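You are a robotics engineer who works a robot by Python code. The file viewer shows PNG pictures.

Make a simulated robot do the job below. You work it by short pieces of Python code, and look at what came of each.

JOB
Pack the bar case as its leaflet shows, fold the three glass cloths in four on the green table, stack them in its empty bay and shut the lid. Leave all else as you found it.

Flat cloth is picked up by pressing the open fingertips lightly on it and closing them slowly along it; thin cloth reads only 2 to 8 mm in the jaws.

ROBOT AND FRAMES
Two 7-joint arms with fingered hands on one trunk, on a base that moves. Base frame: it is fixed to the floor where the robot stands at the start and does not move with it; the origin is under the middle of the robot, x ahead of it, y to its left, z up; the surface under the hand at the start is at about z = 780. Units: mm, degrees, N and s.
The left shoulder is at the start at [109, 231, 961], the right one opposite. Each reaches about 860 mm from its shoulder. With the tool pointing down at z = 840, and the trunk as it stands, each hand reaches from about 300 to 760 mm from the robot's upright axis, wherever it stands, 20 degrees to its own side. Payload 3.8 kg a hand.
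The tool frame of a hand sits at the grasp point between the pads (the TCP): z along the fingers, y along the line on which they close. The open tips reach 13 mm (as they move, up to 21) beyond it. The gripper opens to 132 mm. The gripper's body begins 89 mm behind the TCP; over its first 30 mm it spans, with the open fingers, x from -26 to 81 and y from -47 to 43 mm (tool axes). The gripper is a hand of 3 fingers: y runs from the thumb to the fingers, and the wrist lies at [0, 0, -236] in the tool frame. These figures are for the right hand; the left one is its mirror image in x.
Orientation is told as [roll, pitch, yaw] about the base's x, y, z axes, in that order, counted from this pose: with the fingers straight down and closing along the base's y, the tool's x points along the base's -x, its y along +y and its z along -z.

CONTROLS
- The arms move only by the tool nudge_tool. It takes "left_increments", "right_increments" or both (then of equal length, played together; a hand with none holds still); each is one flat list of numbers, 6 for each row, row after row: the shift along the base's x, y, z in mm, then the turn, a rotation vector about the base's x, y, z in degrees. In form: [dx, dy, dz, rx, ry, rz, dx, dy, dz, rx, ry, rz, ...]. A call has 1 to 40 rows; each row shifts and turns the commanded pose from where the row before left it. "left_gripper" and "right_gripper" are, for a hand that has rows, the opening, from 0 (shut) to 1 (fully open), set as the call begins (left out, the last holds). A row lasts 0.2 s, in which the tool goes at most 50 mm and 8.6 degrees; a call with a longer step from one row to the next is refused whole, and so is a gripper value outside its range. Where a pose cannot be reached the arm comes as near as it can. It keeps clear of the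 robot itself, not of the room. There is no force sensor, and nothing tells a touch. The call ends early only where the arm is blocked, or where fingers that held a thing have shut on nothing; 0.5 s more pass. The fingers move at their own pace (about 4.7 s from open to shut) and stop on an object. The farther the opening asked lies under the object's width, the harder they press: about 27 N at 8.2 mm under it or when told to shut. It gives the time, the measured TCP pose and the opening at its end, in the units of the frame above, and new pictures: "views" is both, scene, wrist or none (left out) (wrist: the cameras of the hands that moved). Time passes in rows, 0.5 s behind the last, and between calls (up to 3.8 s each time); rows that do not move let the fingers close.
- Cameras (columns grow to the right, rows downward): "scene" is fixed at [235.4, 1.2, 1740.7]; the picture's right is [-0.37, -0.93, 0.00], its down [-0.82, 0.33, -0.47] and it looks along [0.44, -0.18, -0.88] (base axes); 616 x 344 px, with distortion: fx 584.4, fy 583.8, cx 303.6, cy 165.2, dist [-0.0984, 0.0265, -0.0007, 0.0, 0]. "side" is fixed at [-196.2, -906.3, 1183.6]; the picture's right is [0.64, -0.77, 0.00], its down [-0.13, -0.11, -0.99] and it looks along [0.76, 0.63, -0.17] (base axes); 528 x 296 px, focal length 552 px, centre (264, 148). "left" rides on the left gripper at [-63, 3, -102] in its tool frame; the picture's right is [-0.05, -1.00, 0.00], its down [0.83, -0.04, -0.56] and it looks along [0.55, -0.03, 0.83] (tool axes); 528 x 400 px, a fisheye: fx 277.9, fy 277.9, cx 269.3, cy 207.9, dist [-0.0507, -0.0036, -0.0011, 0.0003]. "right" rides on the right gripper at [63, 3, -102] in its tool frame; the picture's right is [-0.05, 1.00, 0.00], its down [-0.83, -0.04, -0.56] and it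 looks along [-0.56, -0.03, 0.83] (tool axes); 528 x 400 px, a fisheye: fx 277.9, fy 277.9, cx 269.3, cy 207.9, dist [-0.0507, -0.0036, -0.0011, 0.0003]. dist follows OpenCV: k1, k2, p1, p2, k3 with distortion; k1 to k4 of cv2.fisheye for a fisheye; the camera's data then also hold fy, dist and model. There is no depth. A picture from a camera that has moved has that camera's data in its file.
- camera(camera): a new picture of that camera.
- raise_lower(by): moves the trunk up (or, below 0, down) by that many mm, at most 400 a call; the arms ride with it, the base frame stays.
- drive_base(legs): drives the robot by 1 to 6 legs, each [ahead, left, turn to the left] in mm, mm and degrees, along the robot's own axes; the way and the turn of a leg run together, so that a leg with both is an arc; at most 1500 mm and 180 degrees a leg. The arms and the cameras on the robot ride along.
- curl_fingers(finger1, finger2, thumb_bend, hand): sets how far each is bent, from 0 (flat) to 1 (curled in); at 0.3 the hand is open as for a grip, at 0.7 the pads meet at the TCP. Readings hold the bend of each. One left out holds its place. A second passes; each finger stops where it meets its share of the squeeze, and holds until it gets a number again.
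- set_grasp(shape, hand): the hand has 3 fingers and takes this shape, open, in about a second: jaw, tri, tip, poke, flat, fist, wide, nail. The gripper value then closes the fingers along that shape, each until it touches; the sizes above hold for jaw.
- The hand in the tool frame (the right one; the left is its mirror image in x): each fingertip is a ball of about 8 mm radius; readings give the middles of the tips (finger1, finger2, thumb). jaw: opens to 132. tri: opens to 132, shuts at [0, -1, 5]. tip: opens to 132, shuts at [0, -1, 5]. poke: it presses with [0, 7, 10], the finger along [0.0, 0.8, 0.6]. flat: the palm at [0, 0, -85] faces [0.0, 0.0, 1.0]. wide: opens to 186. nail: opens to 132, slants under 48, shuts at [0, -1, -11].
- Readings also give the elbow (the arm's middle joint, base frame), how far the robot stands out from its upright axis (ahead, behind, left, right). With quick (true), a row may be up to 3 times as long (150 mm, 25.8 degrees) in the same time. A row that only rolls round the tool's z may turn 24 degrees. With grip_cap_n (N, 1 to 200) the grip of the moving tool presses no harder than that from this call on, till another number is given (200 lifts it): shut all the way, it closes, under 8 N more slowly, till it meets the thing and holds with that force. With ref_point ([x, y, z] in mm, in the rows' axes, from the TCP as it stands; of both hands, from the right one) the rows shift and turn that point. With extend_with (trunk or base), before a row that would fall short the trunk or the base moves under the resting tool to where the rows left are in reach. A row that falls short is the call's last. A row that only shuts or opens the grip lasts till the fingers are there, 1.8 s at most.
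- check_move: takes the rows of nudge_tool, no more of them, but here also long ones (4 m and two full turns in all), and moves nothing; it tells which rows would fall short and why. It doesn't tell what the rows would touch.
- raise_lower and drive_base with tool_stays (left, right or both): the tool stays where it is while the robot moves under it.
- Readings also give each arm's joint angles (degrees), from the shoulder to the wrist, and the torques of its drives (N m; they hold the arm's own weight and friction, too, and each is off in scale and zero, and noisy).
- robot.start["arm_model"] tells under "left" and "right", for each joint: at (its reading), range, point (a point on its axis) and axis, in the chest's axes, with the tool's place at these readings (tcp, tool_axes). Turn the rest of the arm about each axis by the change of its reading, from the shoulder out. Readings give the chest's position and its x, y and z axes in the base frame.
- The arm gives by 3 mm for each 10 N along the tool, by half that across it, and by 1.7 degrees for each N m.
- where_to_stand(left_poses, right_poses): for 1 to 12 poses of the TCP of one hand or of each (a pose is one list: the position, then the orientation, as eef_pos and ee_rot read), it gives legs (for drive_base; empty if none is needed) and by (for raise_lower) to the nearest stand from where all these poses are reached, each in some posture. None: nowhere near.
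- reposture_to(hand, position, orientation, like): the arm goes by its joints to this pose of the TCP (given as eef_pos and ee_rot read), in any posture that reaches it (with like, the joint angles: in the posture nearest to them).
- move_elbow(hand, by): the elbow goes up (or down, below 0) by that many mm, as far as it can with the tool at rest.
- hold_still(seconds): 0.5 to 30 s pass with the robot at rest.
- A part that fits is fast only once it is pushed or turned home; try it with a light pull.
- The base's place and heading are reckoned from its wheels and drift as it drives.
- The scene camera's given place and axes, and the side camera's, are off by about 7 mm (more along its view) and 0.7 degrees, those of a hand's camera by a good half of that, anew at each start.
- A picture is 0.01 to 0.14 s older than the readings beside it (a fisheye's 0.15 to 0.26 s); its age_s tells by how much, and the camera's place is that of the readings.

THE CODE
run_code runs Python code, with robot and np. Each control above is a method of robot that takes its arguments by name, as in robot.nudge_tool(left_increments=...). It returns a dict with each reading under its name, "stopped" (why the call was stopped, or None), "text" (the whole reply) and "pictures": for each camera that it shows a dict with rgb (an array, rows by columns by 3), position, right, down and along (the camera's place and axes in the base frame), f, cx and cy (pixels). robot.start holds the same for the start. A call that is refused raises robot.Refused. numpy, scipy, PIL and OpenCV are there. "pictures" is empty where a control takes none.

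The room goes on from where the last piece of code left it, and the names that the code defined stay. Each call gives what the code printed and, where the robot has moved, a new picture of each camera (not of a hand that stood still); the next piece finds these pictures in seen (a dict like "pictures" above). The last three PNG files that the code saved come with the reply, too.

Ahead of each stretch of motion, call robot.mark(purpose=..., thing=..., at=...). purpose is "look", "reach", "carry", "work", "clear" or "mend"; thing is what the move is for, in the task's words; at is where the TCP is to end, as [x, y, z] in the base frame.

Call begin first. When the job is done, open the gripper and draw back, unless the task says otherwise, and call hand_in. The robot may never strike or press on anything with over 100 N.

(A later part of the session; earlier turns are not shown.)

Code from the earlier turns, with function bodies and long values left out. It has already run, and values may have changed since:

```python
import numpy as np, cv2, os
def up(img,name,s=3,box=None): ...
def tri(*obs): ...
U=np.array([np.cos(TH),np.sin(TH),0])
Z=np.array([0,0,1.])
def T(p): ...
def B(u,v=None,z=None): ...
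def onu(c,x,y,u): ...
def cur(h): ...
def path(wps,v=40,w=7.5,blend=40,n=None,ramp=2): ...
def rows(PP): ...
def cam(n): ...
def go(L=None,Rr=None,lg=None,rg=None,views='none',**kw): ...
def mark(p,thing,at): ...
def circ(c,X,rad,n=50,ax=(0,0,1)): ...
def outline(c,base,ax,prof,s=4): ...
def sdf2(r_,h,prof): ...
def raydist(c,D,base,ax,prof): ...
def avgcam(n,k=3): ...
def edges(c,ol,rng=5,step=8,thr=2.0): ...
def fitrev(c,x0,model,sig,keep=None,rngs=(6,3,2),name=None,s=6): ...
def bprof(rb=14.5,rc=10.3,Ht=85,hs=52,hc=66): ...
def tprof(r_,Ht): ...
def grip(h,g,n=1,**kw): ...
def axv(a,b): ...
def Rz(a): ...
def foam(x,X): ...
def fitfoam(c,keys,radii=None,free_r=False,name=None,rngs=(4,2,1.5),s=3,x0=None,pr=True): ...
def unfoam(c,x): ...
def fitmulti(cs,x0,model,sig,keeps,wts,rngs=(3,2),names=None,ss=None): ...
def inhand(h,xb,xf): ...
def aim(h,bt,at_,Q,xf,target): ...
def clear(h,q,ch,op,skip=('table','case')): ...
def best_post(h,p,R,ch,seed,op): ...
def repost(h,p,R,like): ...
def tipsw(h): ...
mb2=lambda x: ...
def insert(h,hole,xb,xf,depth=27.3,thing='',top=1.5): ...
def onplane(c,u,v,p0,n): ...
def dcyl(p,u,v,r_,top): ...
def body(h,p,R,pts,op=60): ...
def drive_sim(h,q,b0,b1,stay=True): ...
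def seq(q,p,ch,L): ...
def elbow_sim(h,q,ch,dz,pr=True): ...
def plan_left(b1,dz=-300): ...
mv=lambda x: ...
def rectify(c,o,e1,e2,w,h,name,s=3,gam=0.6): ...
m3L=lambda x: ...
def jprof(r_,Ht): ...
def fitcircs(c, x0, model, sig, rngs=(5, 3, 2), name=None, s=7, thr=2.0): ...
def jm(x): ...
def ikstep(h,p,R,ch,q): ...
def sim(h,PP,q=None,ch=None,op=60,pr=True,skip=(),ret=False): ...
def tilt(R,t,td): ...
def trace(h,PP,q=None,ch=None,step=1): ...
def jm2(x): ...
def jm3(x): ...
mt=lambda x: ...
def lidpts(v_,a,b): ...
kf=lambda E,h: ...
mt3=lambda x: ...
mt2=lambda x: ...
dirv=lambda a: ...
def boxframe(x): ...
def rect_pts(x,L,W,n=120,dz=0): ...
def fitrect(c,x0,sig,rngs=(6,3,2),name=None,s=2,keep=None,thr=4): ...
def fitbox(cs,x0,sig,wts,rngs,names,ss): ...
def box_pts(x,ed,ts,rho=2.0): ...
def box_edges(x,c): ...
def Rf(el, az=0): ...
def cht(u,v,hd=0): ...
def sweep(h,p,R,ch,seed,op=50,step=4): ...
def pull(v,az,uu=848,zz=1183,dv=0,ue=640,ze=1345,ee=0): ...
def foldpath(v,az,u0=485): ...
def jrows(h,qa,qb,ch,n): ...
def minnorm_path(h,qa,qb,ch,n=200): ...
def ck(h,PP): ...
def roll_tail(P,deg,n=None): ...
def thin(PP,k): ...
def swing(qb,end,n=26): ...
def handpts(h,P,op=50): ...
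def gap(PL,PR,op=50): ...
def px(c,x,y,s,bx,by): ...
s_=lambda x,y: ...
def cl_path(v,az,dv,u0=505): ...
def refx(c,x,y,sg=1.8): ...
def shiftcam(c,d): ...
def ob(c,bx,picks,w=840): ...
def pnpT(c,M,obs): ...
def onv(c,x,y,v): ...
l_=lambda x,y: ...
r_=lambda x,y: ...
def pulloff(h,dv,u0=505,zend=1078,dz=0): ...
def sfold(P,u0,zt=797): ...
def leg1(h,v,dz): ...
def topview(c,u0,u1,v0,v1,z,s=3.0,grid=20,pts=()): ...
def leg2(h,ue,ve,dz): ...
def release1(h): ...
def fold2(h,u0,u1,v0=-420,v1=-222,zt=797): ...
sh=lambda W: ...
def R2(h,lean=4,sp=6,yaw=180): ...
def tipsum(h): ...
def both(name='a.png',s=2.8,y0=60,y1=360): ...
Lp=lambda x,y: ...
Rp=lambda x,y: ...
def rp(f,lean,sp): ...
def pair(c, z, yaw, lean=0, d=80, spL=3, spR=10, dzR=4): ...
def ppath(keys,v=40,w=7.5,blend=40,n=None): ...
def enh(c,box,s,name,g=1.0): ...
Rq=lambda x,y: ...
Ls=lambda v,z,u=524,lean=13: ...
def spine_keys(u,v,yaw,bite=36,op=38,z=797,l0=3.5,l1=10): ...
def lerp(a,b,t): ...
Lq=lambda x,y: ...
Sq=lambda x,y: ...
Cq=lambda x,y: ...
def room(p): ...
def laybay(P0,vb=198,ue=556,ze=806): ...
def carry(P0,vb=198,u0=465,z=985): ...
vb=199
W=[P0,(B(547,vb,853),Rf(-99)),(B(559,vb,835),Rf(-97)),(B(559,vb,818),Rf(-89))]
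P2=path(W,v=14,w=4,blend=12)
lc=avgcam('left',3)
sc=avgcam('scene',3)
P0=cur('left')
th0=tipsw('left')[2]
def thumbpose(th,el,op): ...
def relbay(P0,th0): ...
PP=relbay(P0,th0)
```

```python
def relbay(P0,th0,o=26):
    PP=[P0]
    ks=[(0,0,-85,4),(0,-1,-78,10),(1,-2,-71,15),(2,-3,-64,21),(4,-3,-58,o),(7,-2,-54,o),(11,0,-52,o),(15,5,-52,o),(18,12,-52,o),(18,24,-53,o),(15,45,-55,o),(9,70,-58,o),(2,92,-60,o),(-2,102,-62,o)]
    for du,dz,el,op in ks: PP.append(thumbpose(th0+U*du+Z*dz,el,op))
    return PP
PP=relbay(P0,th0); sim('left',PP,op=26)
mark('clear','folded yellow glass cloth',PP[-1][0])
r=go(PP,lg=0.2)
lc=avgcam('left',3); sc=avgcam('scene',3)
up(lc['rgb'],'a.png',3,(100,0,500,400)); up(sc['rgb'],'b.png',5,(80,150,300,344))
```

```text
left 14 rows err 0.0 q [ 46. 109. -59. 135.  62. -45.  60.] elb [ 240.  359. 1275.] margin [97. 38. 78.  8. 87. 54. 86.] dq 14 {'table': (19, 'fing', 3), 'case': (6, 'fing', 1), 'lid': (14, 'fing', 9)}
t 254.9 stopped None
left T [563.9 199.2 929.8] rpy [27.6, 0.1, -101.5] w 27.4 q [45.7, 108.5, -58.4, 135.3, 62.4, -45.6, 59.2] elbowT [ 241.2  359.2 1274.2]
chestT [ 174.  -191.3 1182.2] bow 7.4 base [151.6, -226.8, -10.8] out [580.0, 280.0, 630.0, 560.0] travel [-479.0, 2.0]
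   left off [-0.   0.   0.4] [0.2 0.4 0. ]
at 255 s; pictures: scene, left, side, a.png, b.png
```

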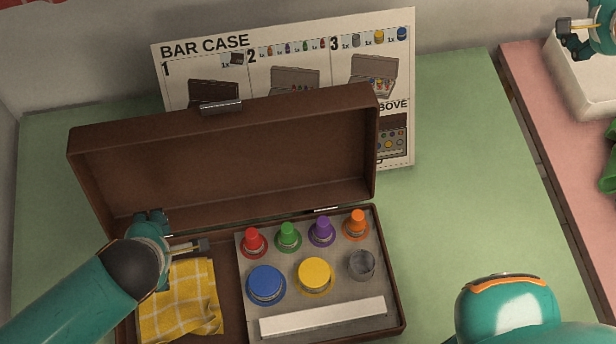

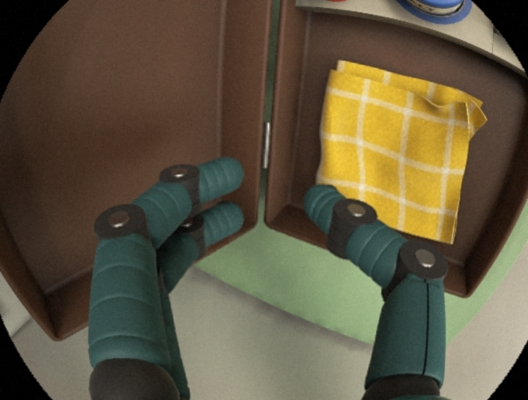

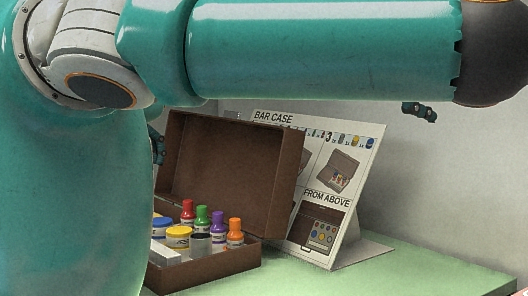

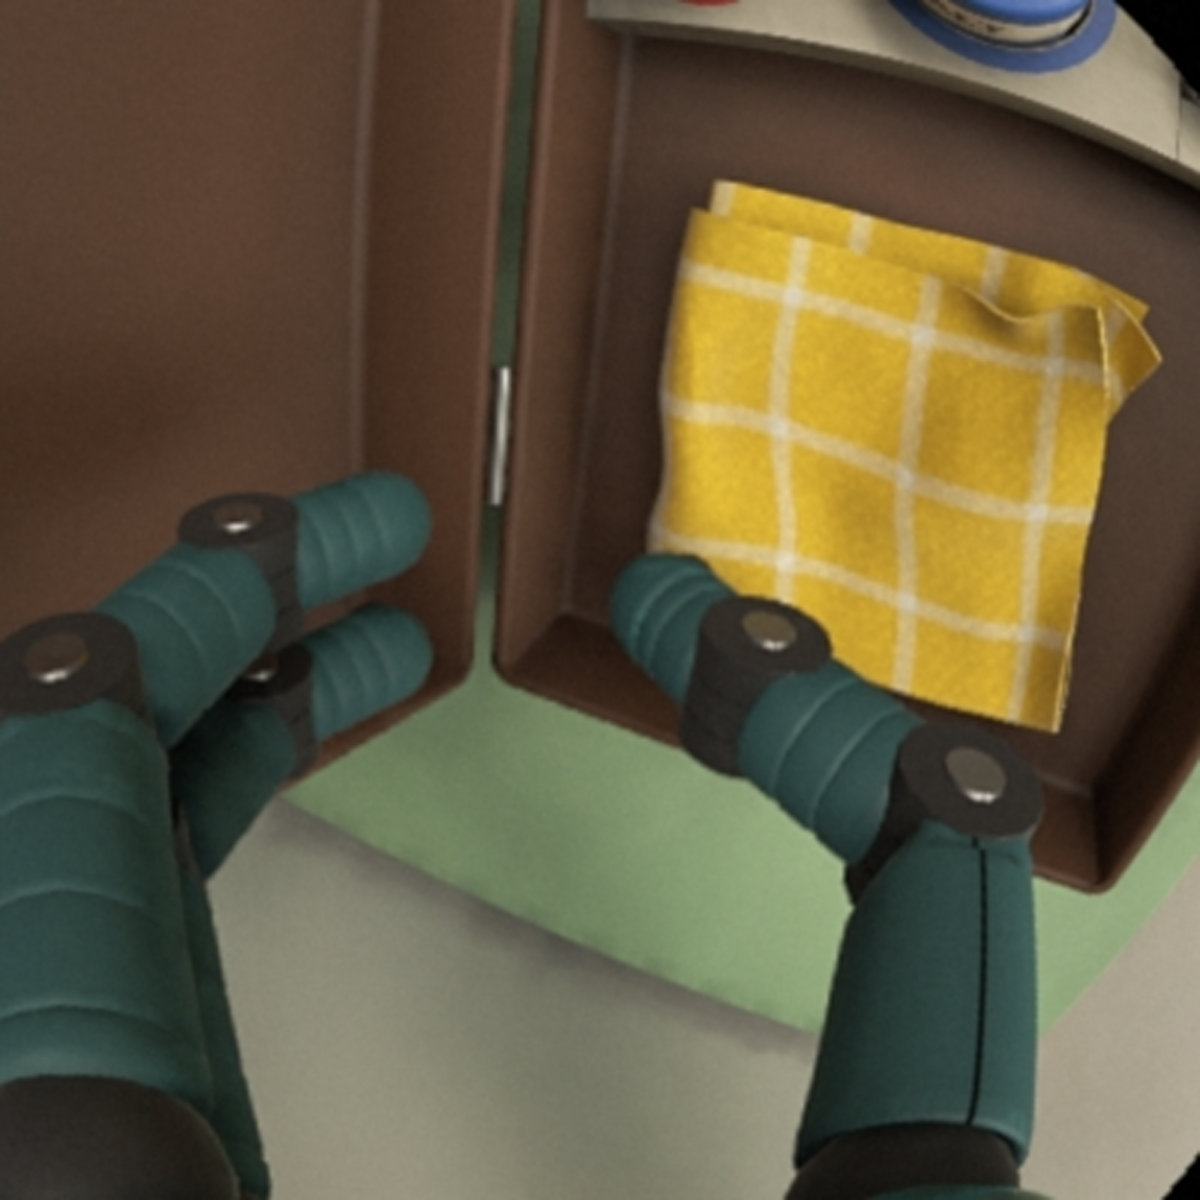

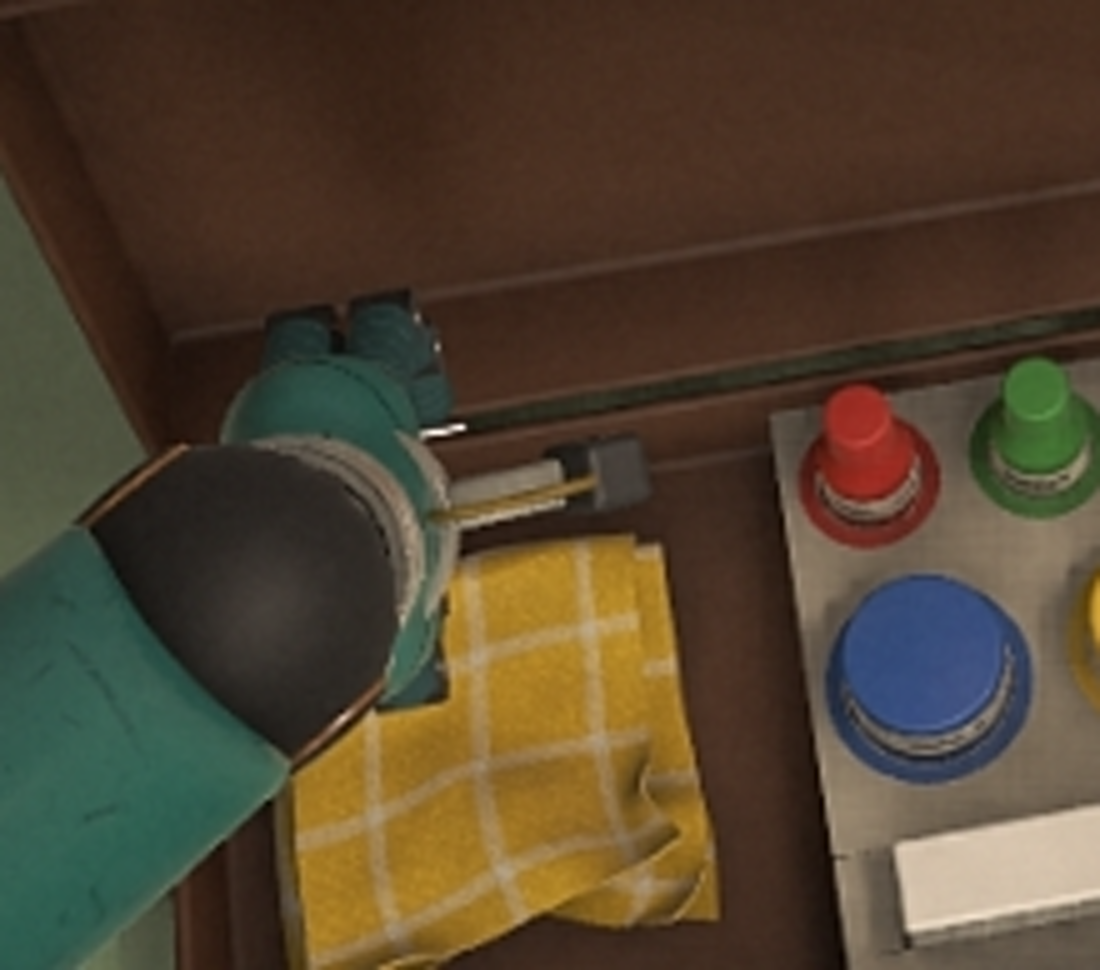

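```python
topview(lc,380,640,80,320,795,3.5).save('a.png')
pl,Rl=cur('left'); p,R=cur('right')
vL,vR=127,-83
WL=[(pl,Rl),(B(590,190,1030),Rf(-54)),(B(680,160,1125),Rf(-22)),(B(765,vL,1160),Rf(21,0))]
WR=[(p,R),(B(760,-290,1150),Rf(-10,8)),(B(767,vR-20,1160),Rf(21,15))]
n=max(len(path(WL)),len(path(WR)))-1; PL=path(WL,n=n); PR=path(WR,n=n)
qL=sim('left',PL,op=50); qR=sim('right',PR,op=50); print(gap(PL,PR).min(),robot.check_move(left_increments=rows(PL),right_increments=rows(PR))['text'][:400])
def pull2(P0,az,vend,u0=500,dz=0,az1=None):
    u_,v_,z_=T(P0[0]); dv=vend-v_; az1=az if az1 is None else az1
    return [P0,(B(802,v_,z_+38),Rf(17,az)),(B(738,v_,1322+dz),Rf(3,az)),(B(655,v_,1347+dz),Rf(-20,az1)),(B(600,v_+dv*0.12,1335+dz),Rf(-36,az1)),(B(555,v_+dv*0.6,1250+dz),Rf(-60,az1/2)),(B(u0+10,v_+dv,1135+dz),Rf(-84,0)),(B(u0,v_+dv,1078+dz),Rf(-90,0))]
PLb=path([PL[-1],(B(844,vL,1190),Rf(21,0))]); PRb=path([PR[-1],(B(844,vR,1192),Rf(21,15))])
qL=sim('left',PLb,qL,op=50); qR=sim('right',PRb,qR,op=50)
KL=pull2(PLb[-1],0,-204); KR=pull2(PRb[-1],15,-416,dz=4)
PLc,PRc=ppath(list(zip(KL,KR)),v=38); print(len(PLc),gap(PLc,PRc,5).min())
sim('left',PLc,qL,op=5); sim('right',PRc,qR,op=5); trace('left',PLc,qL,step=3); trace('right',PRc,qR,step=3)
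```

```text
left 15 rows err 0.0 q [ 42.  75. -48. 120. -46. -58. 114.] elb [ 339.  339. 1122.] margin [108.  31.  90.   5.  94.  57.  58.] dq 13 {'lid': (27, 'fing', 7), 'clasp': (19, 'fing', 14)}
right 15 rows err 0.0 q [ 71.  22. -67.  99. -44. -71.  91.] elb [ 511. -456. 1060.] margin [ 99.  45.  80.  16. 114.  32.  81.] dq 8 {'lid': (29, 'palm', 15)}
93 every row is in reach
left fingertips at the last pose, as now bent (base frame): [[770.0, -40.0, 1182.0], [775.0, -16.0, 1181.0], [787.0, -31.0, 1140.0]]
right fingertips at the last pose, as now bent (base frame): [[723.0, -242.0, 1193.0], [724.0, -266.0, 1193.0], [747.0, -253.0, 1130.0]]
left 4 rows err 0.0 q [ 53.  68. -48. 104. -42. -48. 112.] elb [ 388.  311. 1120.] margin [110.  73.  99.  27. 119.  59.  59.] dq 5 {'lid': (33, 'fore', 4), 'clasp': (20, 'palm', 1), 'rail': (-7, 'fing', 4)}
right 4 rows err 0.0 q [ 79.  18. -64.  80. -41. -60.  97.] elb [ 526. -420. 1096.] margin [ 91.  41.  80.  48. 121.  45.  75.] dq 7 {'lid': (30, 'fore', 4), 'rail': (-10, 'fing', 4)}
24 46
left 23 rows err 0.0 q [113.  39. -73. 113. 110. -88.  98.] elb [ 514.   95. 1315.] margin [48. 44. 74. 14. 53. 12. 62.] dq 20 {'rail': (-13, 'fing', 1)}
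right 23 rows err 0.0 q [ 97.  84. -64. 132. 113. -93.  72.] elb [ 383. -690. 1292.] margin [52. 41. 83. 12. 49.  1. 78.] dq 18 {'rail': (-13, 'fing', 1)}
1 [ 835.  127. 1198.] [ 53.  70. -48. 107. -39. -49. 110.] [ 383.  317. 1129.]
4 [ 772.  127. 1273.] [ 62.  88. -46. 125.  -5. -53.  97.] [ 335.  346. 1221.]
7 [ 696.  127. 1335.] [ 82. 103. -42. 130.  50. -58.  71.] [ 275.  348. 1296.]
10 [ 619.  100. 1339.] [ 98.  97. -37. 127.  84. -86.  58.] [ 301.  335. 1314.]
13 [ 578.   11. 1294.] [ 112.   79.  -45.  126.   95. -103.   74.] [ 385.  281. 1344.]
16 [ 551.  -81. 1240.] [ 121.   63.  -59.  122.  104. -101.   88.] [ 436.  208. 1374.]
19 [ 524. -163. 1171.] [121.  48. -67. 116. 110. -95.  96.] [ 479.  134. 1368.]
22 [ 502. -204. 1090.] [114.  39. -72. 112. 111. -89.  98.] [ 511.   95. 1323.]
1 [ 835.  -83. 1200.] [ 79.  19. -64.  84. -38. -62.  94.] [ 527. -424. 1099.]
4 [ 772.  -83. 1275.] [ 86.  22. -56. 102. -14. -77.  74.] [ 538. -430. 1147.]
7 [ 696.  -83. 1339.] [  99.   19.  -42.  107.   16. -100.   62.] [ 539. -393. 1225.]
10 [ 619. -110. 1343.] [ 114.   26.  -40.  106.   53. -113.   72.] [ 520. -406. 1319.]
13 [ 578. -199. 1298.] [ 118.   44.  -46.  114.   85. -109.   83.] [ 493. -499. 1358.]
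16 [ 552. -292. 1245.] [ 116.   62.  -52.  122.  103. -103.   83.] [ 451. -590. 1357.]
19 [ 524. -374. 1175.] [108.  78. -57. 128. 114. -98.  77.] [ 404. -659. 1328.]
22 [ 502. -416. 1094.] [ 98.  84. -63. 132. 114. -94.  72.] [ 381. -690. 1296.]
at 255 s; pictures: scene, side, a.png
```

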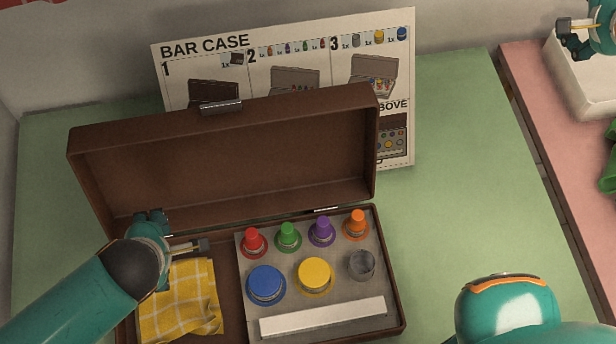

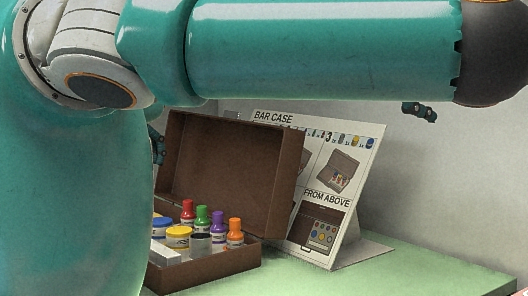

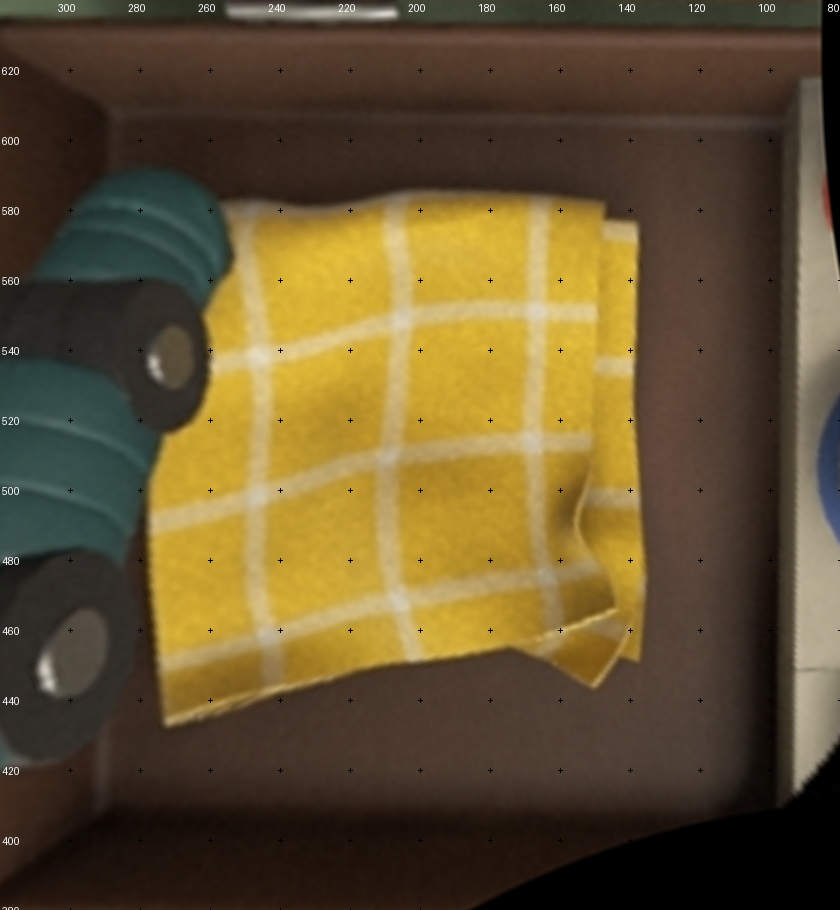

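```python
mark('reach','blue glass cloth',B(844,127,1185))
r=go(PL,PR,lg=0.38,rg=0.38,grip_cap_n=15)
lc=avgcam('left',3); rc=avgcam('right',3); sd=avgcam('side',4)
up(lc['rgb'],'a.png',2.6); up(rc['rgb'],'b.png',2.6); up(sd['rgb'],'c.png',6,(170,0,380,110))
```

```text
t 258.4 stopped None
left T [ 764.5  126.1 1159.7] rpy [111.1, 0.1, -101.4] w 50.2 q [45.8, 77.2, -52.6, 120.2, -46.1, -60.4, 116.0] elbowT [ 344.1  339.5 1135. ]
right T [ 766.8 -102.1 1160.4] rpy [111.1, -0.1, -86.4] w 50.2 q [71.0, 21.9, -67.3, 99.2, -44.1, -71.3, 91.4] elbowT [ 512.1 -455.1 1059.8]
chestT [ 174.4 -191.4 1181.9] bow 7.6 base [151.6, -226.9, -10.8] out [610.0, 280.0, 600.0, 330.0] travel [-479.0, 2.0]
   left off [-0.5 -0.9 -0.3] [ 0.1 -0.1  0.1]
   right off [-0.2  0.9  0.4] [-0.1 -0.1  0.1]
at 258 s; pictures: scene, right, left, side, a.png, b.png, c.png
```

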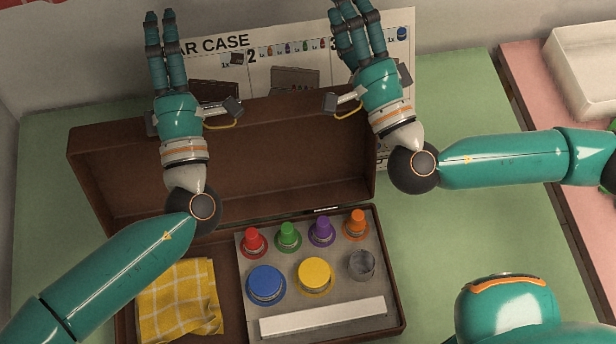

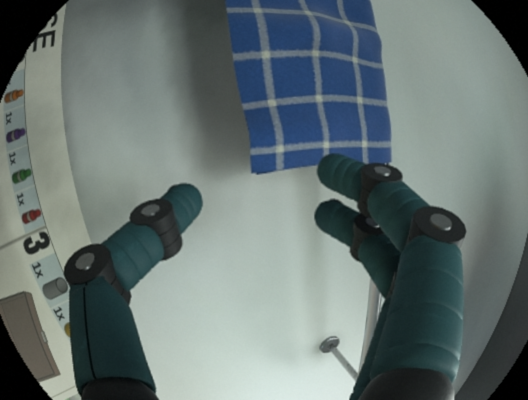

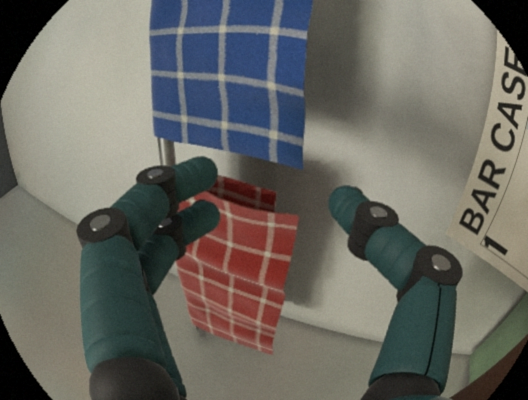

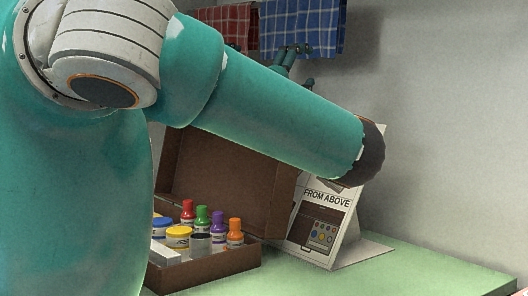

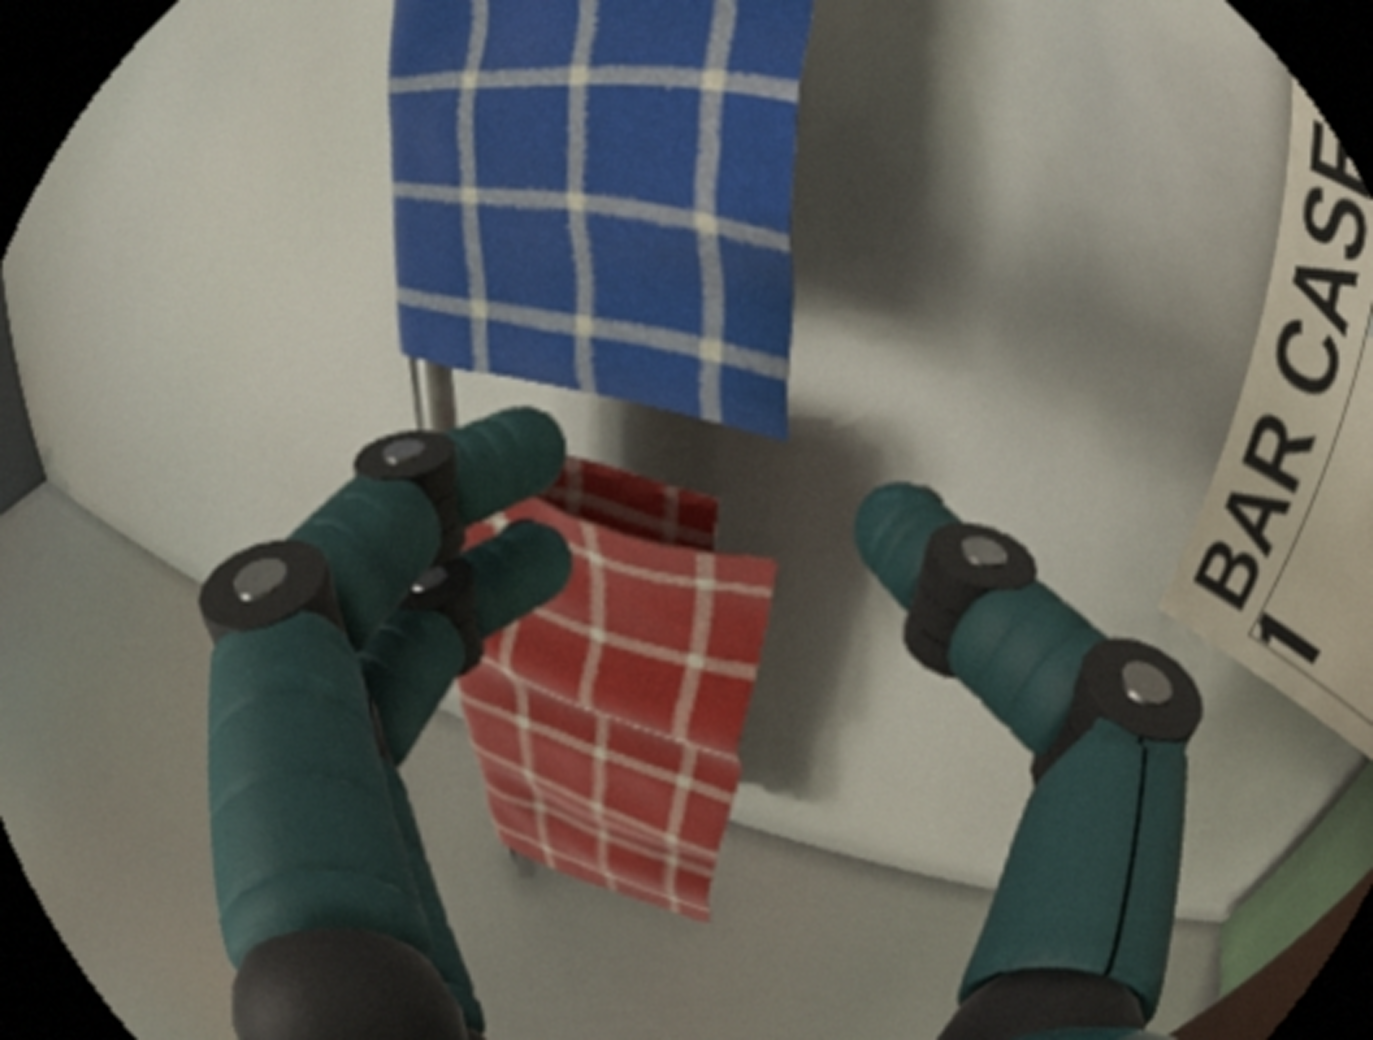

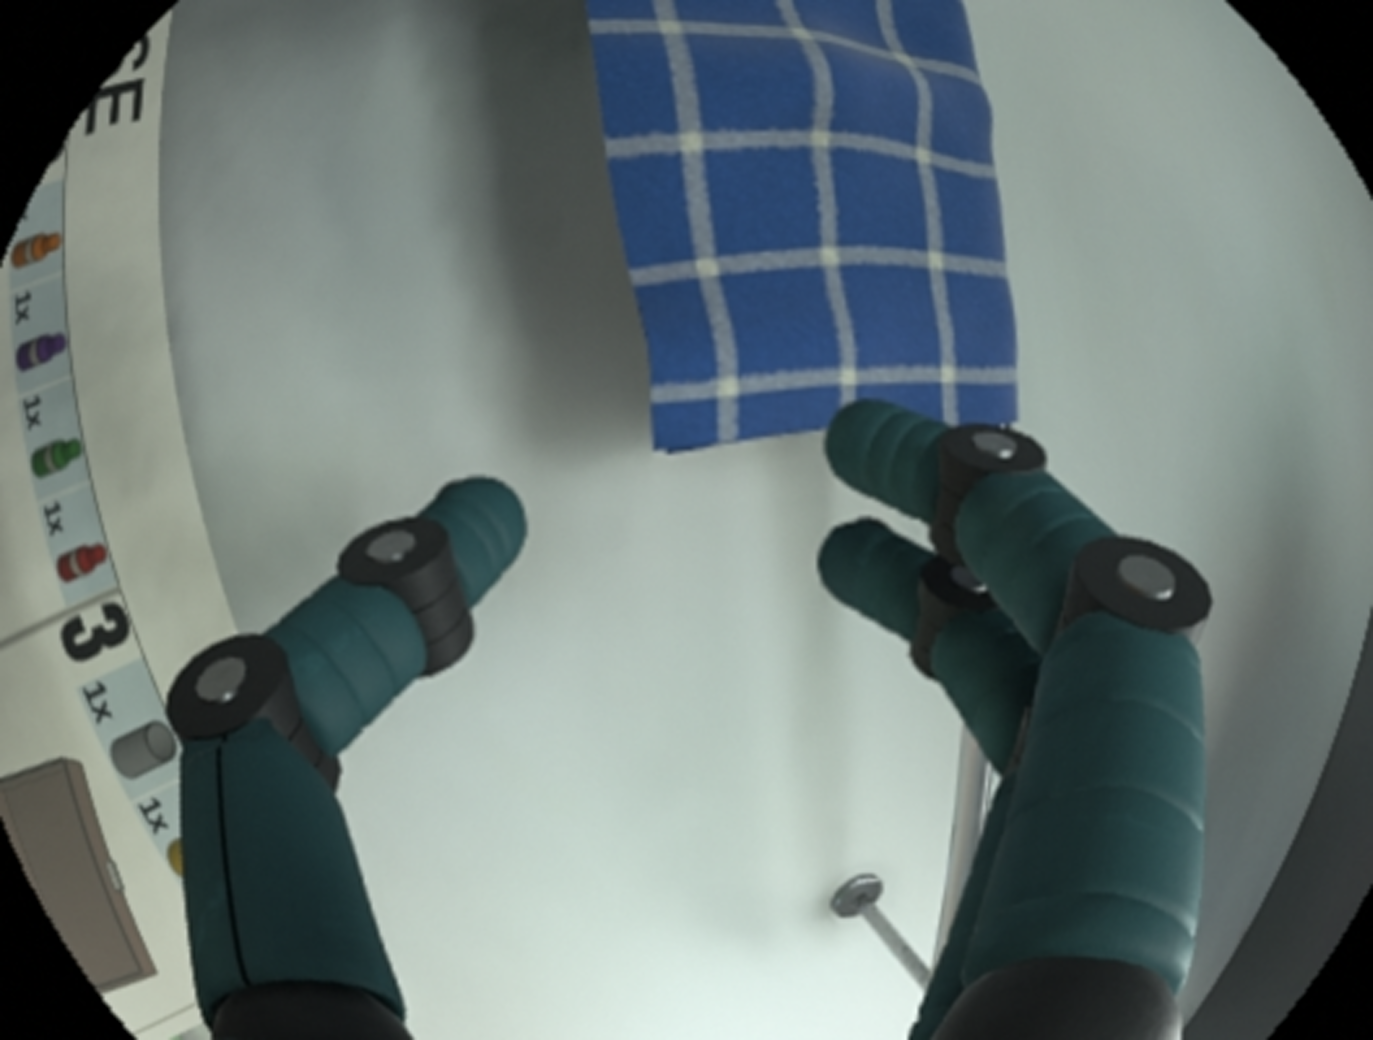

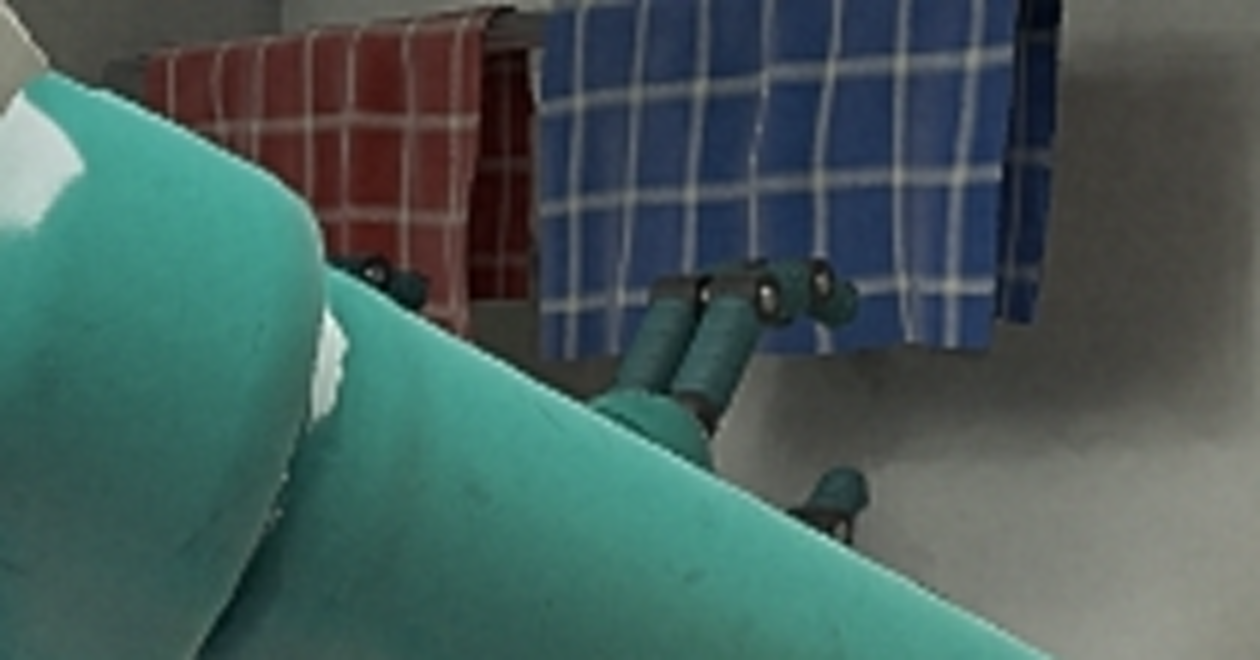

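```python
Lq=lambda x,y: px(lc,x,y,2.6,0,0); Rq=lambda x,y: px(rc,x,y,2.6,0,0); Sq=lambda x,y: px(sd,x,y,6,170,0)
for nm,a,b in [('L corner',Lq(788,440),Sq(543,358)),('L x1',Lq(710,350),Sq(573,306)),('L x2',Lq(706,222),Sq(625,300)),('L x1 up',Lq(584,326),Sq(574,208)),('R corner',Rq(654,449),Sq(991,349)),('R x1',Rq(728,387),Sq(951,284)),('R x2',Rq(707,267),Sq(900,287)),('R x1 up',Rq(848,377),Sq(958,176)),('R back corner',Rq(668,453),Sq(1033,322))]:
    o=tri(a,b); print(nm,T(o[0]),o[1], 'on u=842',T(onu(*a,842)))
for nm,a in [('red R corner',Lq(776,562)),('red L corner',Lq(708,921)),('red x',Lq(705,583))]: print(nm,[T(onu(*a,u)).round(0) for u in (832,842,852)])
```

```text
L corner [ 844.1  146.3 1168.2] [3.0, 3.0] on u=842 [ 842.   144.1 1164.8]
L x1 [ 840.4  122.8 1190.2] [1.8, 1.8] on u=842 [ 842.   122.5 1189. ]
L x2 [ 837.7   87.2 1192.4] [1.6, 1.6] on u=842 [ 842.    87.3 1192.4]
L x1 up [ 840.7  122.  1229. ] [2.0, 2.0] on u=842 [ 842.   121.2 1227.7]
R corner [ 844.  -103.8 1177.9] [2.4, 2.4] on u=842 [ 842.  -103.  1179.9]
R x1 [ 837.4  -90.  1199.7] [1.7, 1.7] on u=842 [ 842.   -90.1 1203.2]
R x2 [ 843.7  -57.2 1199.9] [2.7, 2.7] on u=842 [ 842.   -56.4 1202. ]
R x1 up [ 836.8  -92.7 1236.6] [1.5, 1.5] on u=842 [ 842.   -92.9 1241.3]
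R back corner [ 859.9 -108.9 1186.7] [1.8, 1.8] on u=842 [ 842.  -104.8 1183.5]
red R corner [array([ 832.,  178., 1162.]), array([ 842.,  185., 1164.]), array([ 852.,  192., 1166.])]
red L corner [array([ 832.,  411., 1166.]), array([ 842.,  432., 1169.]), array([ 852.,  453., 1171.])]
red x [array([ 832.,  192., 1182.]), array([ 842.,  200., 1186.]), array([ 852.,  208., 1189.])]
at 258 s; pictures: none, as the robot has not moved
```

```python
def hem(h,u,v,zh,az):
    P0=cur(h); d=Rz(az)@U; a=B(u,v,zh+13); R=Rf(21,az)
    return [P0,(a-d*32,R),(a,R),(a+Z*10,R)]
PL,PR=ppath(list(zip(hem('left',841,123,1166,0),hem('right',840,-82,1177,15))),v=16,blend=4)
sim('left',PL,op=50); sim('right',PR,op=50); print(len(PL))
r=go(PL,PR)
lc=avgcam('left',2); rc=avgcam('right',2); sd=avgcam('side',4); both('a.png',2.8,60,360); up(sd['rgb'],'c.png',8,(230,0,380,90))
```

```text
left 8 rows err 0.0 q [ 56.  70. -53. 105. -42. -51. 114.] elb [ 391.  313. 1132.] margin [112.  70.  94.  25. 118.  55.  56.] dq 3 {'lid': (30, 'fore', 7), 'clasp': (20, 'palm', 2), 'rail': (-4, 'fing', 7)}
right 8 rows err 0.0 q [ 79.  18. -64.  82. -40. -61.  96.] elb [ 527. -420. 1098.] margin [ 91.  41.  80.  46. 120.  44.  76.] dq 4 {'lid': (33, 'palm', 1), 'rail': (-11, 'fing', 8)}
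9
t 260.3 stopped None
left T [ 842.1  123.5 1188.9] rpy [111.0, 0.3, -101.4] w 50.2 q [56.3, 70.1, -53.3, 105.0, -42.0, -51.0, 114.6] elbowT [ 391.7  312.3 1132.8]
right T [ 839.5  -82.5 1200. ] rpy [110.8, 0.1, -86.4] w 50.2 q [79.2, 18.2, -63.7, 82.3, -39.5, -61.2, 95.6] elbowT [ 527.6 -421.3 1097.9]
chestT [ 174.8 -191.4 1181.5] bow 7.7 base [151.6, -226.8, -10.8] out [680.0, 280.0, 570.0, 320.0] travel [-479.0, 2.0]
   left off [ 1.1  0.5 -0.1] [ 0.3 -0.1  0.1]
   right off [-0.5 -0.5  0. ] [0.1 0.2 0.1]
at 260 s; pictures: scene, right, left, side, a.png, c.png
```

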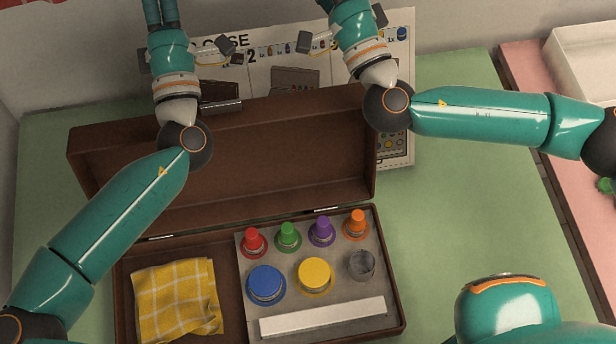

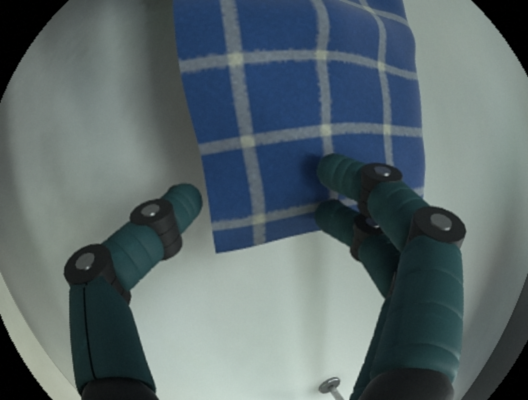

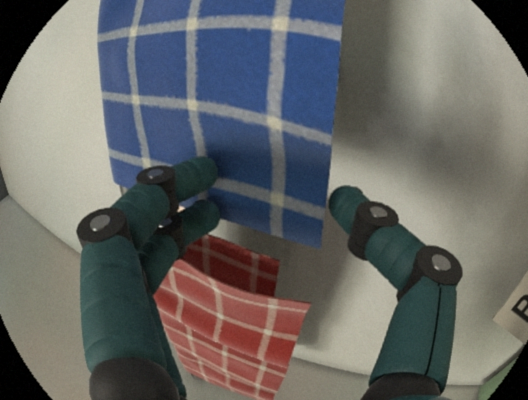

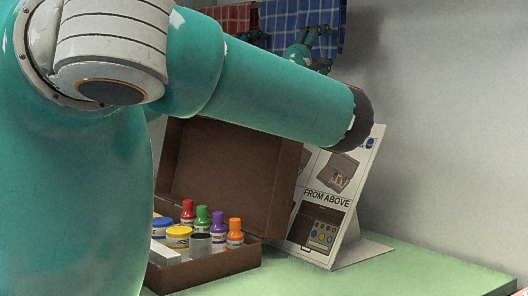

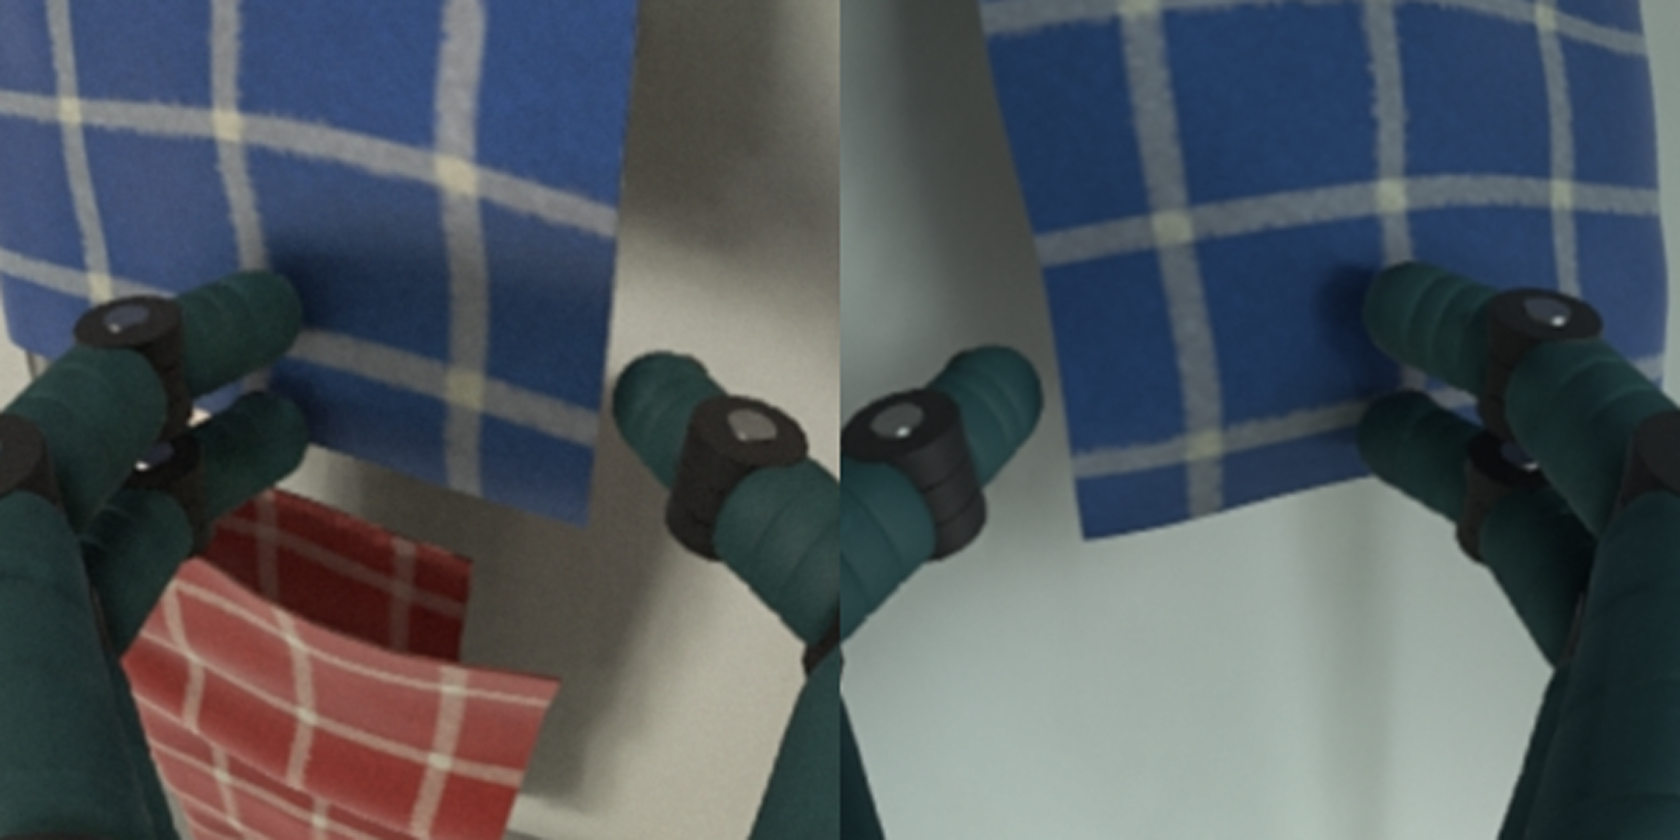

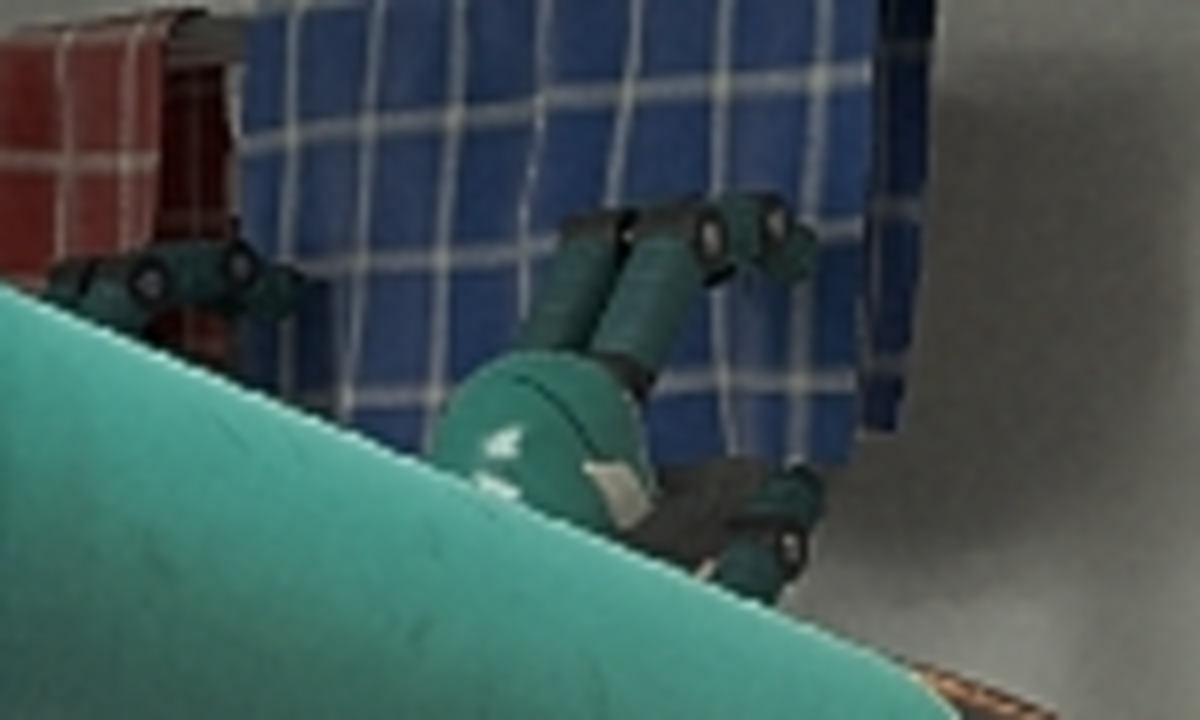

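```python
def rise(h,d,n): P=cur(h); return [P]+[(P[0]+d*min(1,i/(n-2)),P[1]) for i in range(1,n+1)]
r=go(rise('left',Z*3,10),rise('right',Z*3,10),lg=0,rg=0,grip_cap_n=15); print(tipsum('left')[0],tipsum('right')[0])
lc=avgcam('left',2); rc=avgcam('right',2); sd=avgcam('side',4); both('a.png',2.8,60,360); up(sd['rgb'],'c.png',8,(230,0,380,90))
```

```text
t 265.2 stopped None
left T [ 841.9  123.2 1191.9] rpy [111.0, 0.2, -101.4] w 0.0 q [56.5, 70.3, -53.2, 105.2, -41.5, -50.9, 114.2] elbowT [ 391.5  313.4 1135. ]
right T [ 839.5  -82.6 1202.7] rpy [110.8, 0.1, -86.5] w 0.0 q [79.4, 18.3, -63.4, 82.5, -39.2, -61.2, 95.2] elbowT [ 528.6 -422.2 1099.1]
chestT [ 174.8 -191.3 1181.5] bow 7.7 base [151.6, -226.8, -10.8] out [670.0, 280.0, 570.0, 320.0] travel [-479.0, 2.0]
   left off [-0.2 -0.2  0. ] [-0.1  0.  -0. ]
   right off [ 0.  -0.1 -0.3] [ 0.   0.  -0.1]
[[-12.0, 5.3, 6.1], [12.0, 3.1, 6.8], [-0.4, -4.5, 5.0]] [[11.9, 3.5, 5.5], [-12.3, 5.3, 5.7], [1.0, -4.8, 4.9]]
at 265 s; pictures: scene, right, left, side, a.png, c.png
```

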